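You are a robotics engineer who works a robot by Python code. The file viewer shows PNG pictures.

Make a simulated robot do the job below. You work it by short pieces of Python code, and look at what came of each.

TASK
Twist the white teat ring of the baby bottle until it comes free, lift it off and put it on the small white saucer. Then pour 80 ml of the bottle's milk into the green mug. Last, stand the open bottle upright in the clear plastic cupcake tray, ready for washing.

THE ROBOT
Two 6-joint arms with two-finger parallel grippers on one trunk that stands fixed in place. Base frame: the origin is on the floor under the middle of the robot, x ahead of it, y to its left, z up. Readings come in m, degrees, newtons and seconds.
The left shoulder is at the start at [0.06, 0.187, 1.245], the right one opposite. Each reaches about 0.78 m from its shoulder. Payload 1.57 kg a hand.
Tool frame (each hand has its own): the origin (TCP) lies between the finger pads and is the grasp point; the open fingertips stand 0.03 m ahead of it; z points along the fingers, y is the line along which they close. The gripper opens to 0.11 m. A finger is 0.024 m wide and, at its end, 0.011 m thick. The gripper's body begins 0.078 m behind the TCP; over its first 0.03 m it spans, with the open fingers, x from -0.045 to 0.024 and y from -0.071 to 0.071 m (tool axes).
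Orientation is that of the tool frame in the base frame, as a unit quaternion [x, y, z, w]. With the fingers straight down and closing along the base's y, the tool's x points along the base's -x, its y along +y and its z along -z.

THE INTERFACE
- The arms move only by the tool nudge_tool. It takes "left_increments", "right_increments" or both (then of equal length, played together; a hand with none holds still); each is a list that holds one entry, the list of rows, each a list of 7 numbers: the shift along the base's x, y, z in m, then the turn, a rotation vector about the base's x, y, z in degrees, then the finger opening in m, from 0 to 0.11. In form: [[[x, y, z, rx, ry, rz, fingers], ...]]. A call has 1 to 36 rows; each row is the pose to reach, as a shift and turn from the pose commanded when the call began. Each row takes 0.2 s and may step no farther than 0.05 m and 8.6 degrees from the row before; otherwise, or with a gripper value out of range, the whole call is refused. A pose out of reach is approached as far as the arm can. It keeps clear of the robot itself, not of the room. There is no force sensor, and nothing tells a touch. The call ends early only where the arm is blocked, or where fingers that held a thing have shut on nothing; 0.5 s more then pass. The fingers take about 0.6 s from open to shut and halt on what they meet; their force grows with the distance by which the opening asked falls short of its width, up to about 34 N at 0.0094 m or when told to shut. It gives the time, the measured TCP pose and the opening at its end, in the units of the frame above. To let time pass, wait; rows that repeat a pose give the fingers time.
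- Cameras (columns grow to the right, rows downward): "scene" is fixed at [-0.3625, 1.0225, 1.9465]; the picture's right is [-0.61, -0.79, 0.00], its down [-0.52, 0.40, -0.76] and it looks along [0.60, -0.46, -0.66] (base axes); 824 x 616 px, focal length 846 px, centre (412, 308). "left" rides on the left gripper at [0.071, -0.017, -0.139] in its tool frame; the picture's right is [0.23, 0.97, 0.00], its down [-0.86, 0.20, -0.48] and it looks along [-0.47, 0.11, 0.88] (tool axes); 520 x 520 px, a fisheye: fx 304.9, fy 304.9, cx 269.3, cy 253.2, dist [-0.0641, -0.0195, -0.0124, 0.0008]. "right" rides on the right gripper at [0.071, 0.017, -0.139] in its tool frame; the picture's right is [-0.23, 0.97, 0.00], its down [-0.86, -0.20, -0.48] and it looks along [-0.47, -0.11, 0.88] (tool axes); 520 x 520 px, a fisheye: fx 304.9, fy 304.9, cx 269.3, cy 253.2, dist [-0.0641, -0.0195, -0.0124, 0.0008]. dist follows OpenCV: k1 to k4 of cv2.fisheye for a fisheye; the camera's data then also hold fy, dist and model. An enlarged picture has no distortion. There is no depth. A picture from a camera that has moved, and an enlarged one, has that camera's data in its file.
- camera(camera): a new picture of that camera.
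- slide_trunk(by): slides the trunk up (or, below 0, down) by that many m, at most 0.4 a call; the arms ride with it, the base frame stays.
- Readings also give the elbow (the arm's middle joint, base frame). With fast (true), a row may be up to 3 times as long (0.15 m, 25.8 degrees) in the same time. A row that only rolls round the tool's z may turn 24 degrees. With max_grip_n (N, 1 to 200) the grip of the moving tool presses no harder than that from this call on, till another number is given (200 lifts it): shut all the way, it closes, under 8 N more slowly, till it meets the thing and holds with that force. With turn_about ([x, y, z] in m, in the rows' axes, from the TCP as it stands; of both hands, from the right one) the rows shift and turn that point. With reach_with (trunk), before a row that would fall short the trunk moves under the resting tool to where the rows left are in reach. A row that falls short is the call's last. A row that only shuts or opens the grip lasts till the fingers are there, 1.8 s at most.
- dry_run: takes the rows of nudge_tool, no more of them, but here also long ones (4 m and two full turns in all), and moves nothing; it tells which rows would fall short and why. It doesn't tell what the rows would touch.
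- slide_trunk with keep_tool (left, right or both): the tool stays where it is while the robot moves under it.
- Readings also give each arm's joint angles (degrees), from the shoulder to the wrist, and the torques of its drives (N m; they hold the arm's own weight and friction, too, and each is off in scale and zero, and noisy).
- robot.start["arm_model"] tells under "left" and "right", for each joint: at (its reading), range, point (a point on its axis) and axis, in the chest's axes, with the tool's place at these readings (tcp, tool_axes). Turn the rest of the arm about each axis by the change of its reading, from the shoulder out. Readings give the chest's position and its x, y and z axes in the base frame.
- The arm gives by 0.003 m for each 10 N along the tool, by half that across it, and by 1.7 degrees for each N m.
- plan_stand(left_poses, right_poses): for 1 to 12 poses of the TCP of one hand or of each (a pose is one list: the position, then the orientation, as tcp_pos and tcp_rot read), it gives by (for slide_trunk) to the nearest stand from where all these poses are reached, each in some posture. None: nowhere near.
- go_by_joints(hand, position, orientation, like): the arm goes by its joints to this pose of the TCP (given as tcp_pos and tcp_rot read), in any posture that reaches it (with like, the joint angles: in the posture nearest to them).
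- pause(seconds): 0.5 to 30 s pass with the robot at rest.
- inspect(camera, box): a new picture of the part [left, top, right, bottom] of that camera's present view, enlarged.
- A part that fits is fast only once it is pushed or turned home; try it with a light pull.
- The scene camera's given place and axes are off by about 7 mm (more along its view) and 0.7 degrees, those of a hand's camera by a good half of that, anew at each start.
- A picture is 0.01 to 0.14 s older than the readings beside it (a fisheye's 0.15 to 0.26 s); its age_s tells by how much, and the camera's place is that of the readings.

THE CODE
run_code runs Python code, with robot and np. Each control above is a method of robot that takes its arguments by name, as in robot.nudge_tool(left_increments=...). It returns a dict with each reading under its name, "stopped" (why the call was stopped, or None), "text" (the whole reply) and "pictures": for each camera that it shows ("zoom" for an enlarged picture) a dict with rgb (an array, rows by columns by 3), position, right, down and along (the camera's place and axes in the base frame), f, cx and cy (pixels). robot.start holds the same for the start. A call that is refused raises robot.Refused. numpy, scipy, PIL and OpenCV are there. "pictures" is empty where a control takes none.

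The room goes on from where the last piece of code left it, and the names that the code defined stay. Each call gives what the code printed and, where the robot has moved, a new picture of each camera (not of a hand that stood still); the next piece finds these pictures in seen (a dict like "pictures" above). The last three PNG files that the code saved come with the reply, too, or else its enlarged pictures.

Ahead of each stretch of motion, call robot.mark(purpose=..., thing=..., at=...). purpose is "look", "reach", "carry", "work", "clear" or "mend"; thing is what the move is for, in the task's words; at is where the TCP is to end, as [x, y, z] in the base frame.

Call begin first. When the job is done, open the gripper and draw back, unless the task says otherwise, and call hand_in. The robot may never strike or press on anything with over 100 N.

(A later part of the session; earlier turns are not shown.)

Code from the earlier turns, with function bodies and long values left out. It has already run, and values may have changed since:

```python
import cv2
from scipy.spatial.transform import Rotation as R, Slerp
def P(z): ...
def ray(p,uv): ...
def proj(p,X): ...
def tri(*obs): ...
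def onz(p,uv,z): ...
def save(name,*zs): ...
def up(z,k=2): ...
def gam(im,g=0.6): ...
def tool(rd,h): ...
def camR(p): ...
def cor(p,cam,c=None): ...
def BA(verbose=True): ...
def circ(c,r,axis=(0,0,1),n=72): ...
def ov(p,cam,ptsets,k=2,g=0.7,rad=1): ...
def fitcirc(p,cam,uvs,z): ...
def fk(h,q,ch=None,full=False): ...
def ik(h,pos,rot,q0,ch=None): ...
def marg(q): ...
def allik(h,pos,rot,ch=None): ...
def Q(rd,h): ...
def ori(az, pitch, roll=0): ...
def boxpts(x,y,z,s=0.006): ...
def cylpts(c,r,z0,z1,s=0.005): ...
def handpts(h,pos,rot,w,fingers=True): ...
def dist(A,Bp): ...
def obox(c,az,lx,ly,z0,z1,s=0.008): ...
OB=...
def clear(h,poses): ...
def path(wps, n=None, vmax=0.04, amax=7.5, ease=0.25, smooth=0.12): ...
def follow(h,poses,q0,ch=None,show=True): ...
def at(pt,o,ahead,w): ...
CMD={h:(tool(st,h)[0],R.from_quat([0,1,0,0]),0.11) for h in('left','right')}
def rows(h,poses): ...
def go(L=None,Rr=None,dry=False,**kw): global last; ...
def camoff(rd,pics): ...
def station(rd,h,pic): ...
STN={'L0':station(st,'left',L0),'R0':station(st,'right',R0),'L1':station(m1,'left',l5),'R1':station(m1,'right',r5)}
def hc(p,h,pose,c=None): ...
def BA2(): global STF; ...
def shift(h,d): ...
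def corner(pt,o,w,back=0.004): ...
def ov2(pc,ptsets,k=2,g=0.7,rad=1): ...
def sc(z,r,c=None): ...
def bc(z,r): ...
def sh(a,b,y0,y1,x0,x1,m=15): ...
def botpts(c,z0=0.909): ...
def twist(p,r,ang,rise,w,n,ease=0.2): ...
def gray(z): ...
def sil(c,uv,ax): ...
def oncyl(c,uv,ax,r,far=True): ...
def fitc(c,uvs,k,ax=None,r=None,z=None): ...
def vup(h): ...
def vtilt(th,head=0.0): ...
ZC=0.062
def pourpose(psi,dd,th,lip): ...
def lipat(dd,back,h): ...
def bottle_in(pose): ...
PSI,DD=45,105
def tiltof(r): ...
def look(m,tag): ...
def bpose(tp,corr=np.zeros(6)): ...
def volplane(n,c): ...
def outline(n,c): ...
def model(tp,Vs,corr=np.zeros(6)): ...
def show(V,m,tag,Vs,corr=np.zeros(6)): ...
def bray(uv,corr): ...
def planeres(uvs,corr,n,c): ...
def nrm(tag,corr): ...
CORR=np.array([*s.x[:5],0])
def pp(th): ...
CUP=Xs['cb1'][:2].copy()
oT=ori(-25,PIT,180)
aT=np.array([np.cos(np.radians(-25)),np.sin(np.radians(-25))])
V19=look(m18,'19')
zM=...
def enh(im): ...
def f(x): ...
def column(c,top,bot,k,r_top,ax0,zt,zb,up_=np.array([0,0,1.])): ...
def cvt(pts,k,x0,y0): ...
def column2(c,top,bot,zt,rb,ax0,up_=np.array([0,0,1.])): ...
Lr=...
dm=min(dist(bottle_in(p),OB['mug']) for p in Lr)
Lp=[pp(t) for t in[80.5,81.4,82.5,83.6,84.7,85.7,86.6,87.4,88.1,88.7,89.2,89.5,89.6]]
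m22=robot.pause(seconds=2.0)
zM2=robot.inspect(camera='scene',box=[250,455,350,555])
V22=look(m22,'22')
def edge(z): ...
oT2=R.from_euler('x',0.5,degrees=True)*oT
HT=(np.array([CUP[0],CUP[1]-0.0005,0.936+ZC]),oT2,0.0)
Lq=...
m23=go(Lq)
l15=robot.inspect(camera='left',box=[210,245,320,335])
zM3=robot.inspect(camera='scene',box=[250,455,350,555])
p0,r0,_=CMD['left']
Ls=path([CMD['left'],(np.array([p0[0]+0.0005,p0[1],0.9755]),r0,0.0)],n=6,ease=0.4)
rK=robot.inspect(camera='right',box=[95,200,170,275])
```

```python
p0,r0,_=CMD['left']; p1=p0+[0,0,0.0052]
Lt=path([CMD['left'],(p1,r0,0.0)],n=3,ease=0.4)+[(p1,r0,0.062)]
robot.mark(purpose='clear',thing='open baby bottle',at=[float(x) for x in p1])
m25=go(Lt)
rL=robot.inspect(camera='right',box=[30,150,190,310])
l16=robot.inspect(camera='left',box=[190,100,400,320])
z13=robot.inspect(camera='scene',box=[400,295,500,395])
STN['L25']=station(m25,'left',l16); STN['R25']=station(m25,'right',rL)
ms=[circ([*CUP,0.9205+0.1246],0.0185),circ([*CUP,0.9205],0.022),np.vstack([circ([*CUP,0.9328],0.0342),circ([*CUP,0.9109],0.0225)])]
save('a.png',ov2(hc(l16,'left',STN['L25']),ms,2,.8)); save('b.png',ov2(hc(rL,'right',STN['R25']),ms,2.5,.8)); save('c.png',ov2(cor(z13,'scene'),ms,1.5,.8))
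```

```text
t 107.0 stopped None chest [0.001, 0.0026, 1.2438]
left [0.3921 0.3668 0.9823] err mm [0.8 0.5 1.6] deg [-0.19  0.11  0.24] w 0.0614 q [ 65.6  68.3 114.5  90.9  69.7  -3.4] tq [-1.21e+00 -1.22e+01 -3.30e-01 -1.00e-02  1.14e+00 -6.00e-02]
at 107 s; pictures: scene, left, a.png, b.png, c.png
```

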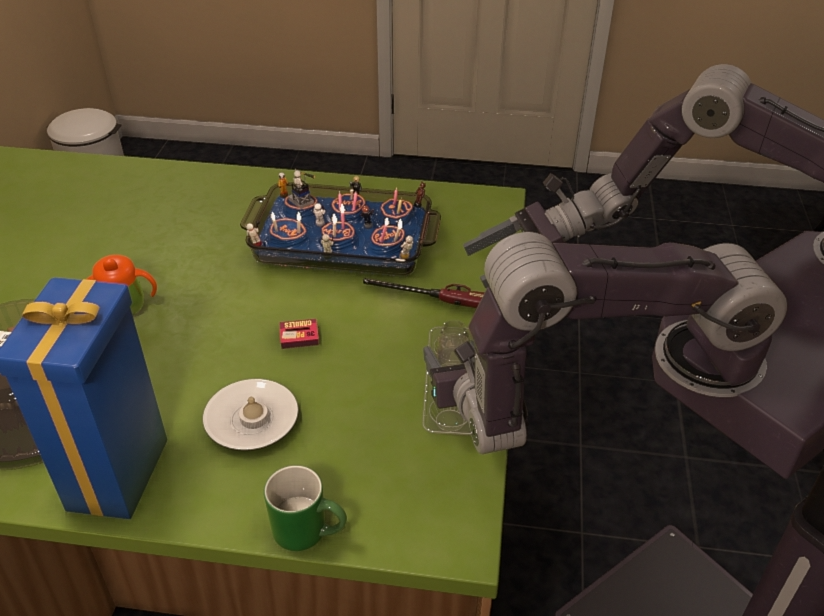

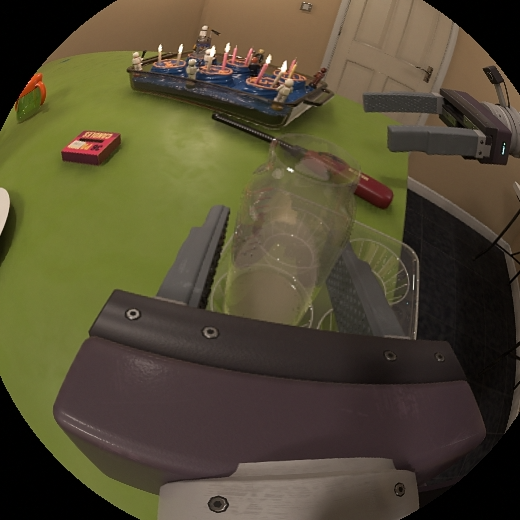

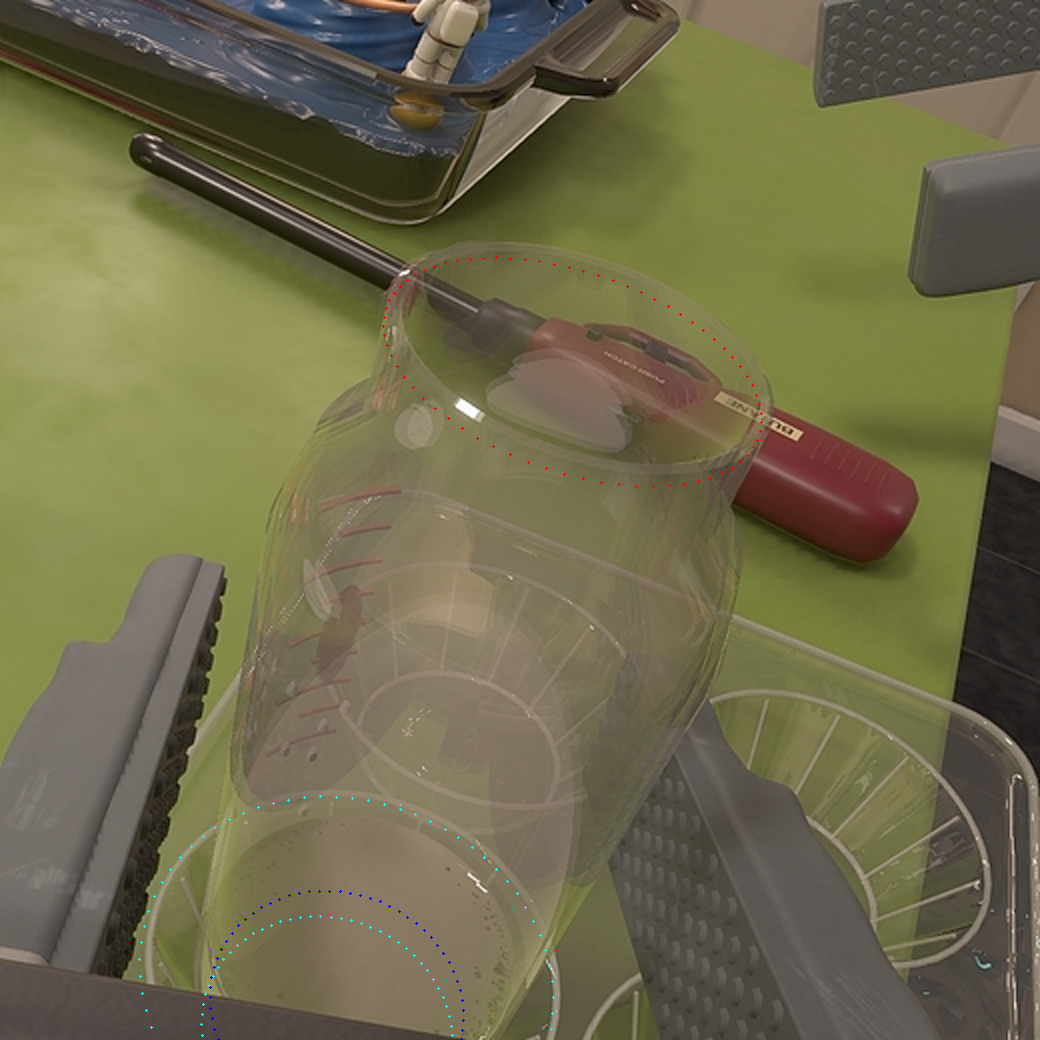

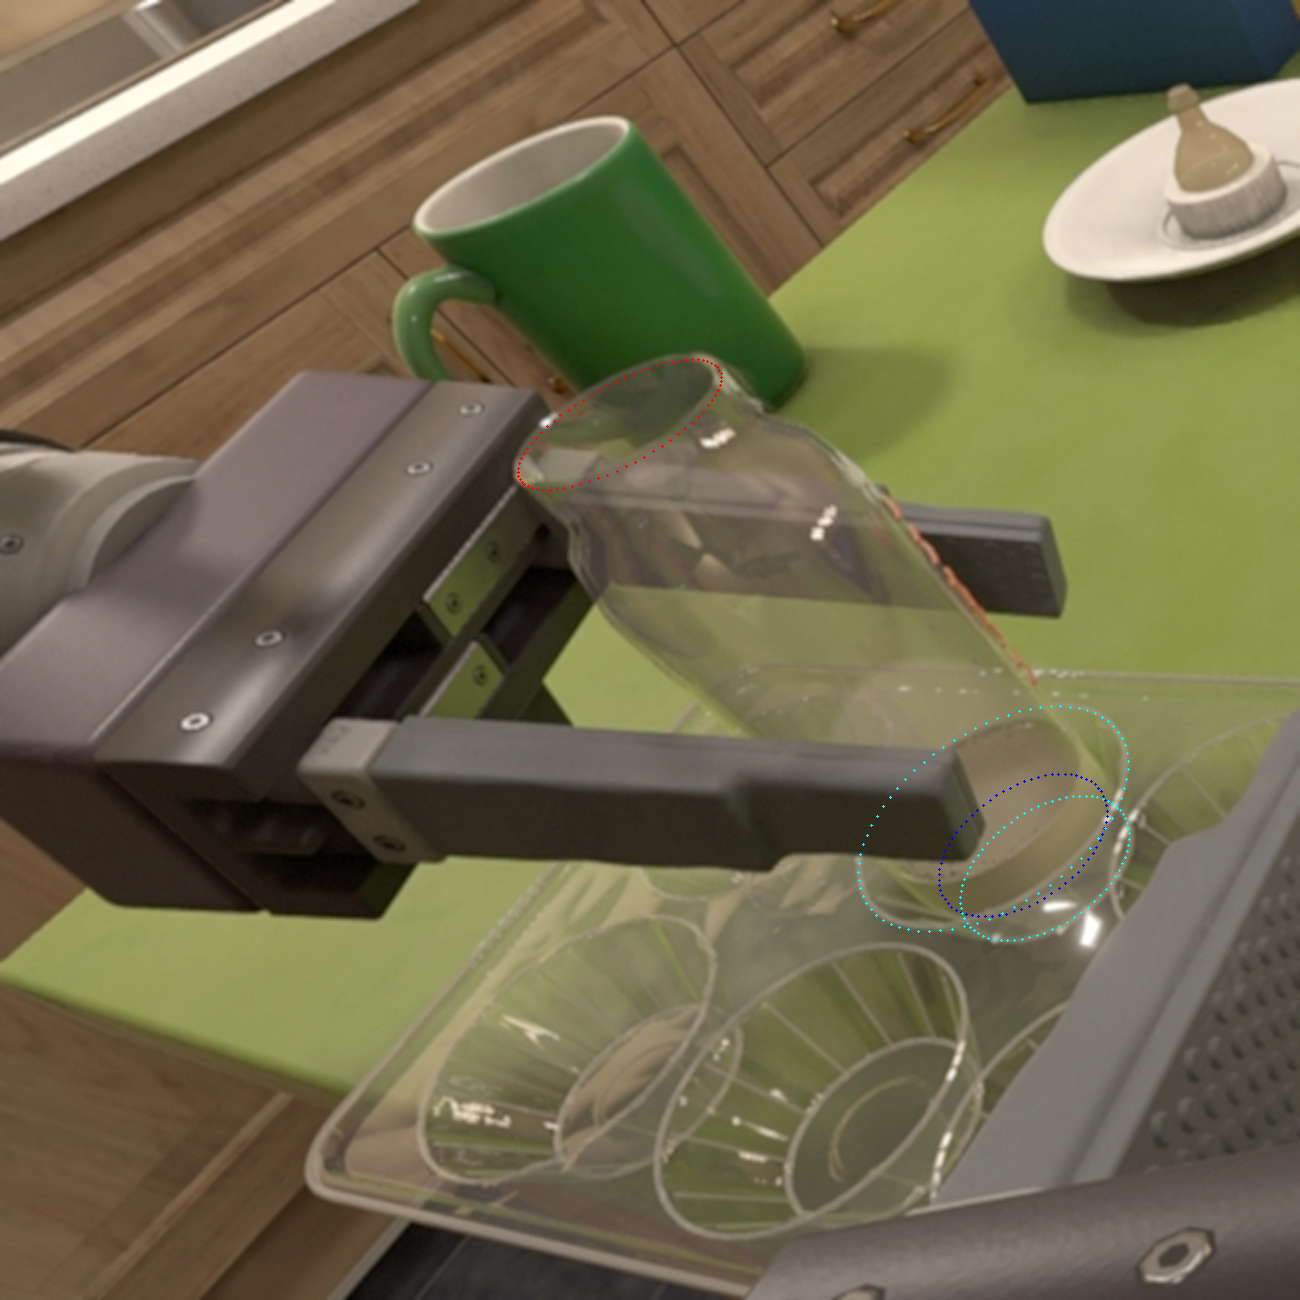

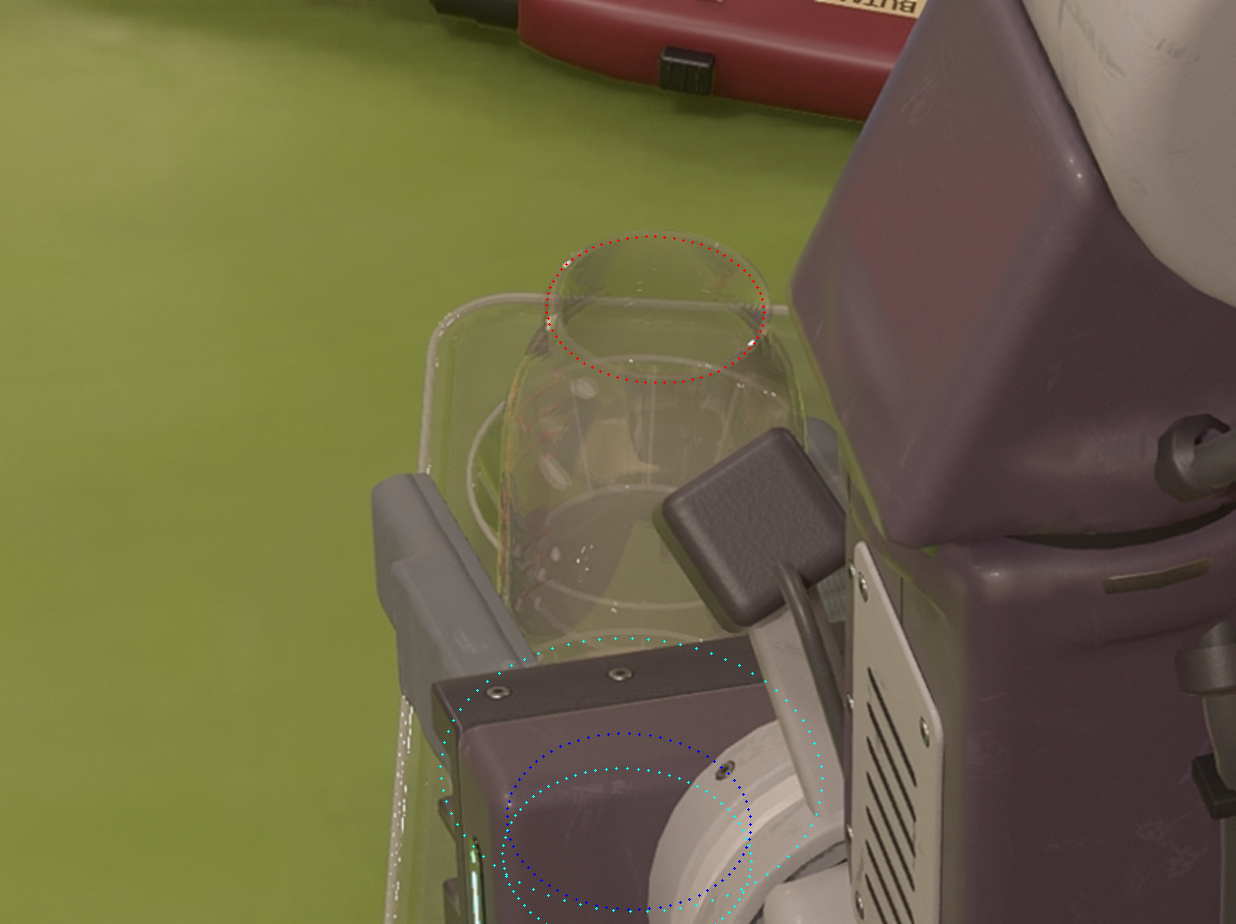

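```python
p0,r0,_=CMD['left']; a3=np.array([*aT,0])
Lu=path([(p0,r0,0.09),(p0-0.075*a3+[0,0,0.04],r0,0.11),(p0-0.115*a3+[0,0,0.14],r0,0.11)],vmax=0.028,smooth=0.15)
follow('left',Lu,Q(m25,'left')); cl_=clear('left',Lu); print(cl_,[round(dist(handpts('left',*p),botpts(CUP,0.92)),3) for p in Lu]); assert cl_['mug']>0.03
robot.mark(purpose='clear',thing='open baby bottle',at=[float(x) for x in Lu[-1][0]])
m26=go(Lu)
z14=robot.inspect(camera='scene',box=[390,300,530,440]); rM0=robot.inspect(camera='right',box=[30,150,190,310])
m27=robot.pause(seconds=2)
rM=robot.inspect(camera='right',box=[30,150,190,310]); l17=robot.inspect(camera='left',box=[190,150,380,340])
rN=robot.inspect(camera='right',box=[45,120,135,215])
STN['L27']=station(m27,'left',l17); STN['R27']=station(m27,'right',rM)
print(sh(gray(rM0),gray(rM),150,220,230,340))
save('a.png',ov2(hc(l17,'left',STN['L27']),ms,2,.8)); save('b.png',ov2(hc(rM,'right',STN['R27']),ms,2.5,.8)); save('c.png',gam(up(rN,2),.8))
```

```text
left n 10 end [ 86.  42. 121.  64.  77.  16.] margin 26.5 maxstep [4. 5. 1. 5. 2. 3.] min|q6| 70.0 minq4 114.0 err 0.0
{'tray': 0.025, 'lighter': 0.164, 'mug': 0.172, 'gift': 0.392, 'candles': 0.197, 'saucer': 0.199, 'counter': 0.051} [0.02, 0.022, 0.025, 0.035, 0.046, 0.056, 0.068, 0.082, 0.092, 0.096]
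t 109.4 stopped None chest [0.0013, 0.002, 1.245]
left [0.2863 0.4155 1.1208] err mm [-0.8  0.6  0.1] deg [ 0.05 -0.01 -0.15] w 0.1099 q [ 86.6  41.8 120.7  63.7  76.9  16.1] tq [-1.64 -9.64 -2.08  0.46  1.28 -0.03]
(array([0, 0]), 0.998)
at 111 s; pictures: scene, left, a.png, b.png, c.png
```

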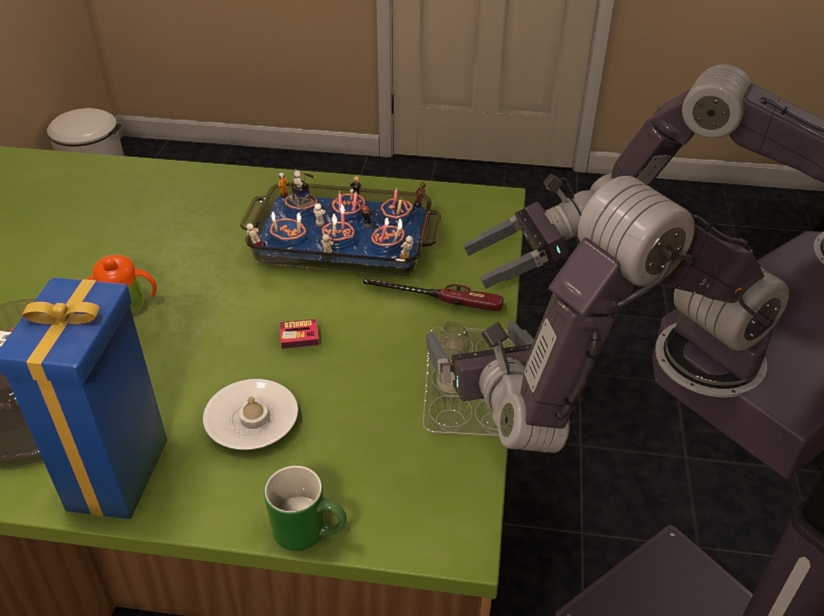

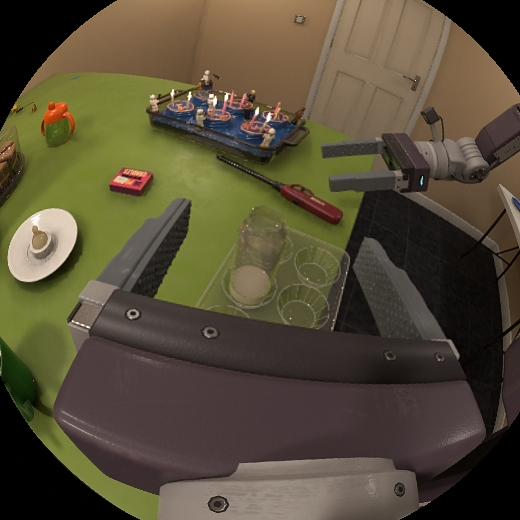

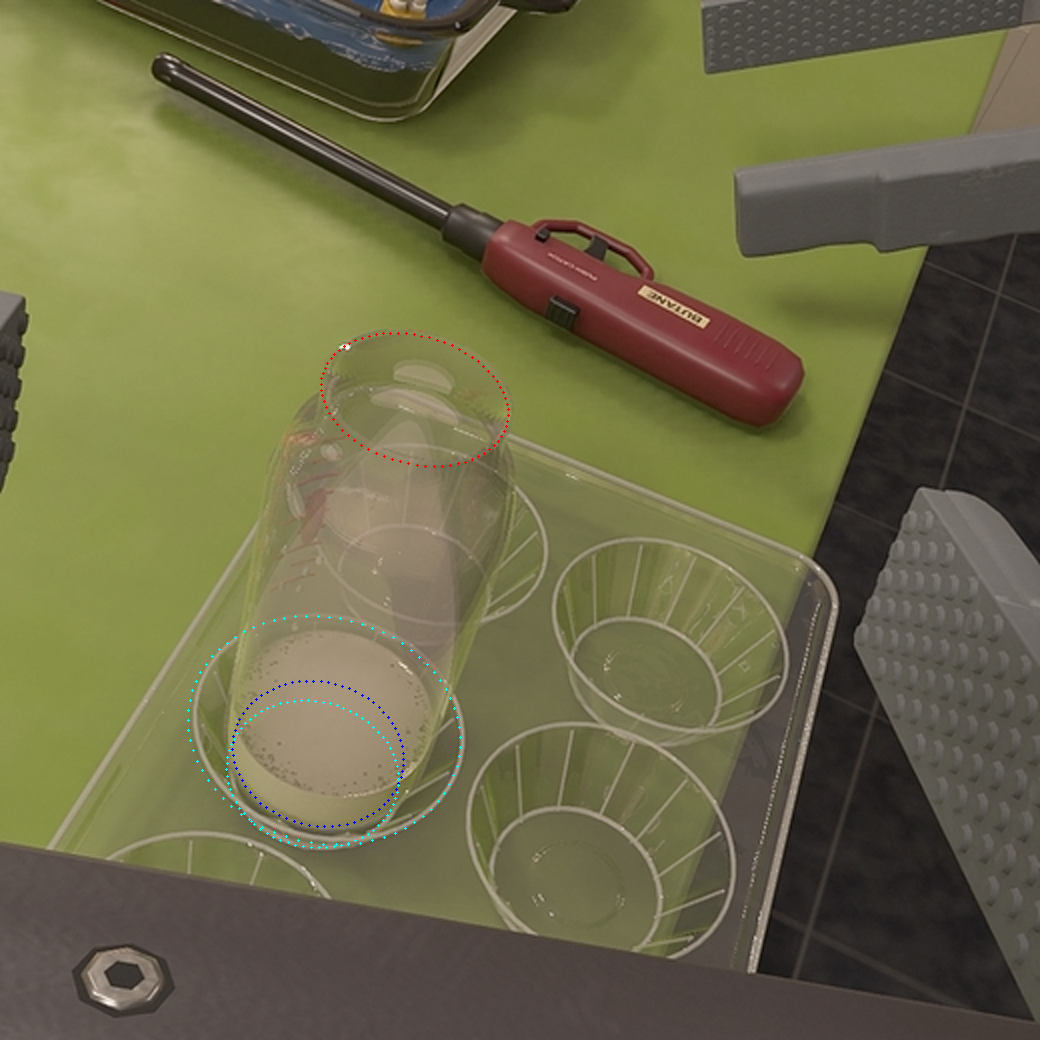

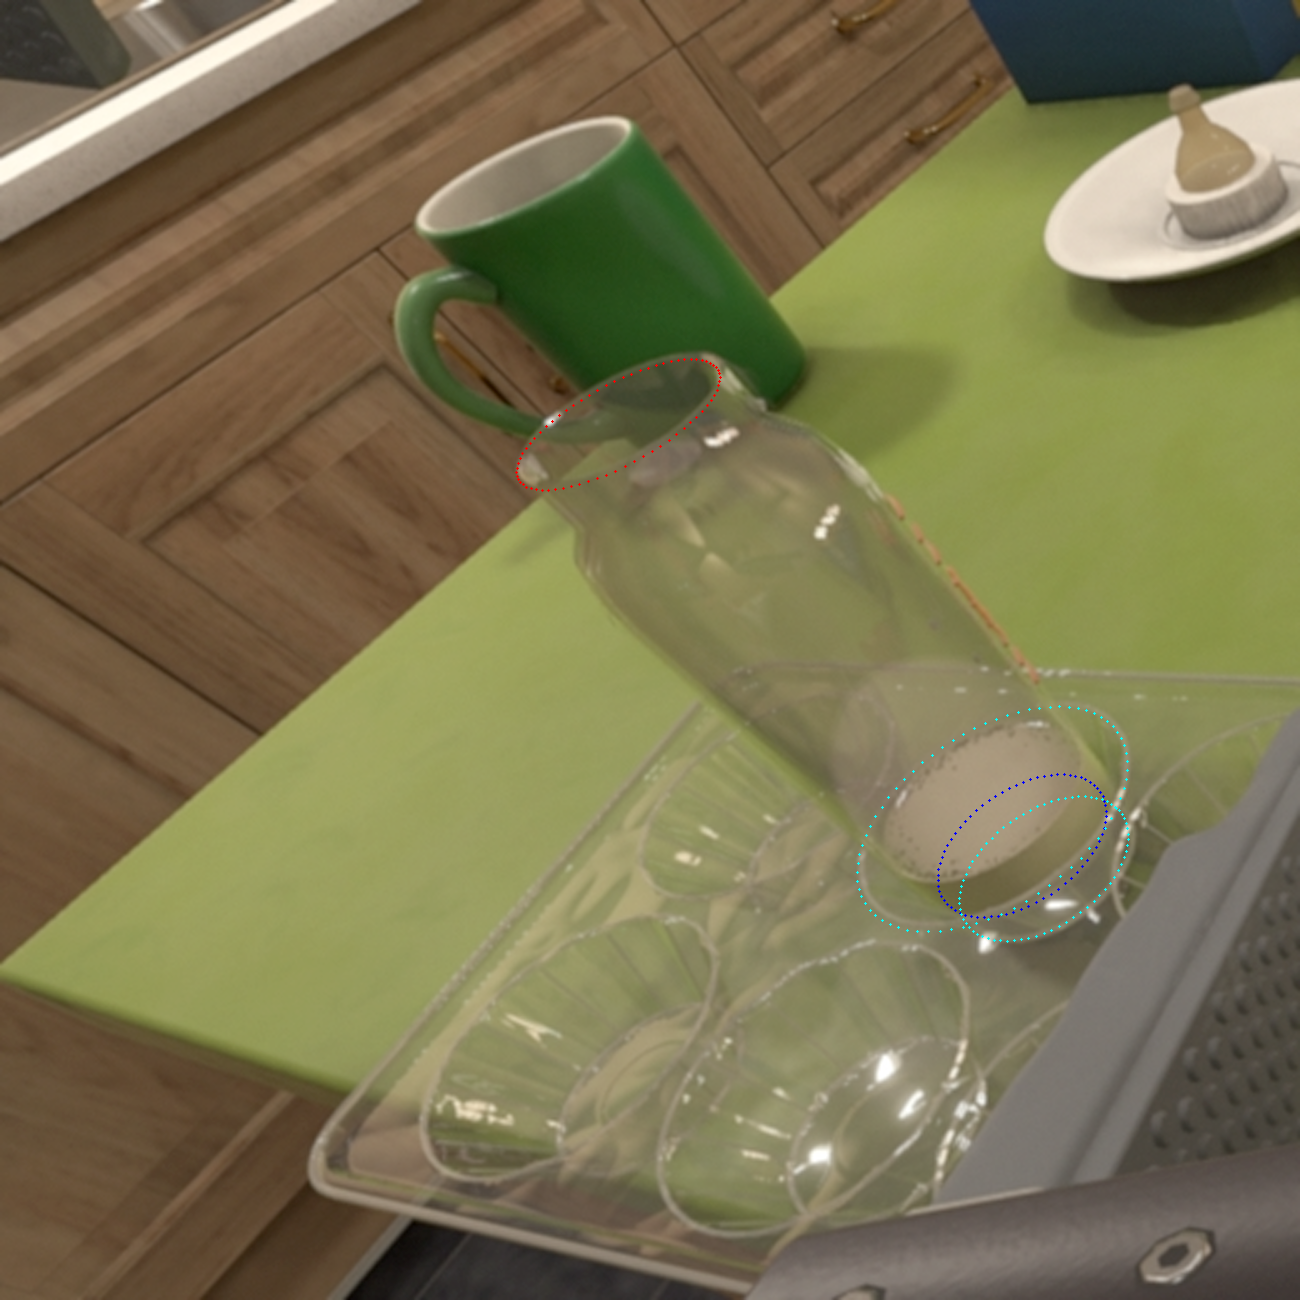

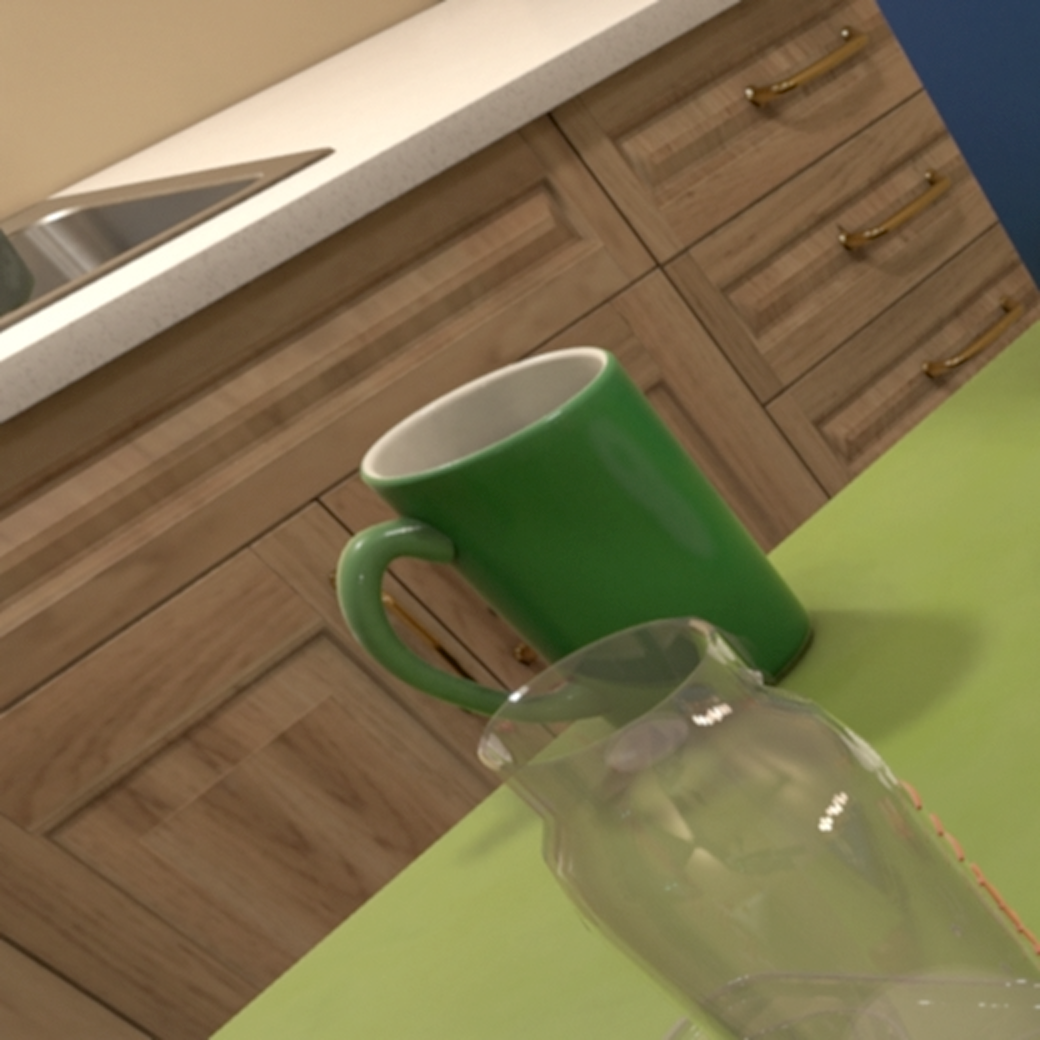

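Request:
hand_in()

```text
Handed in.
```

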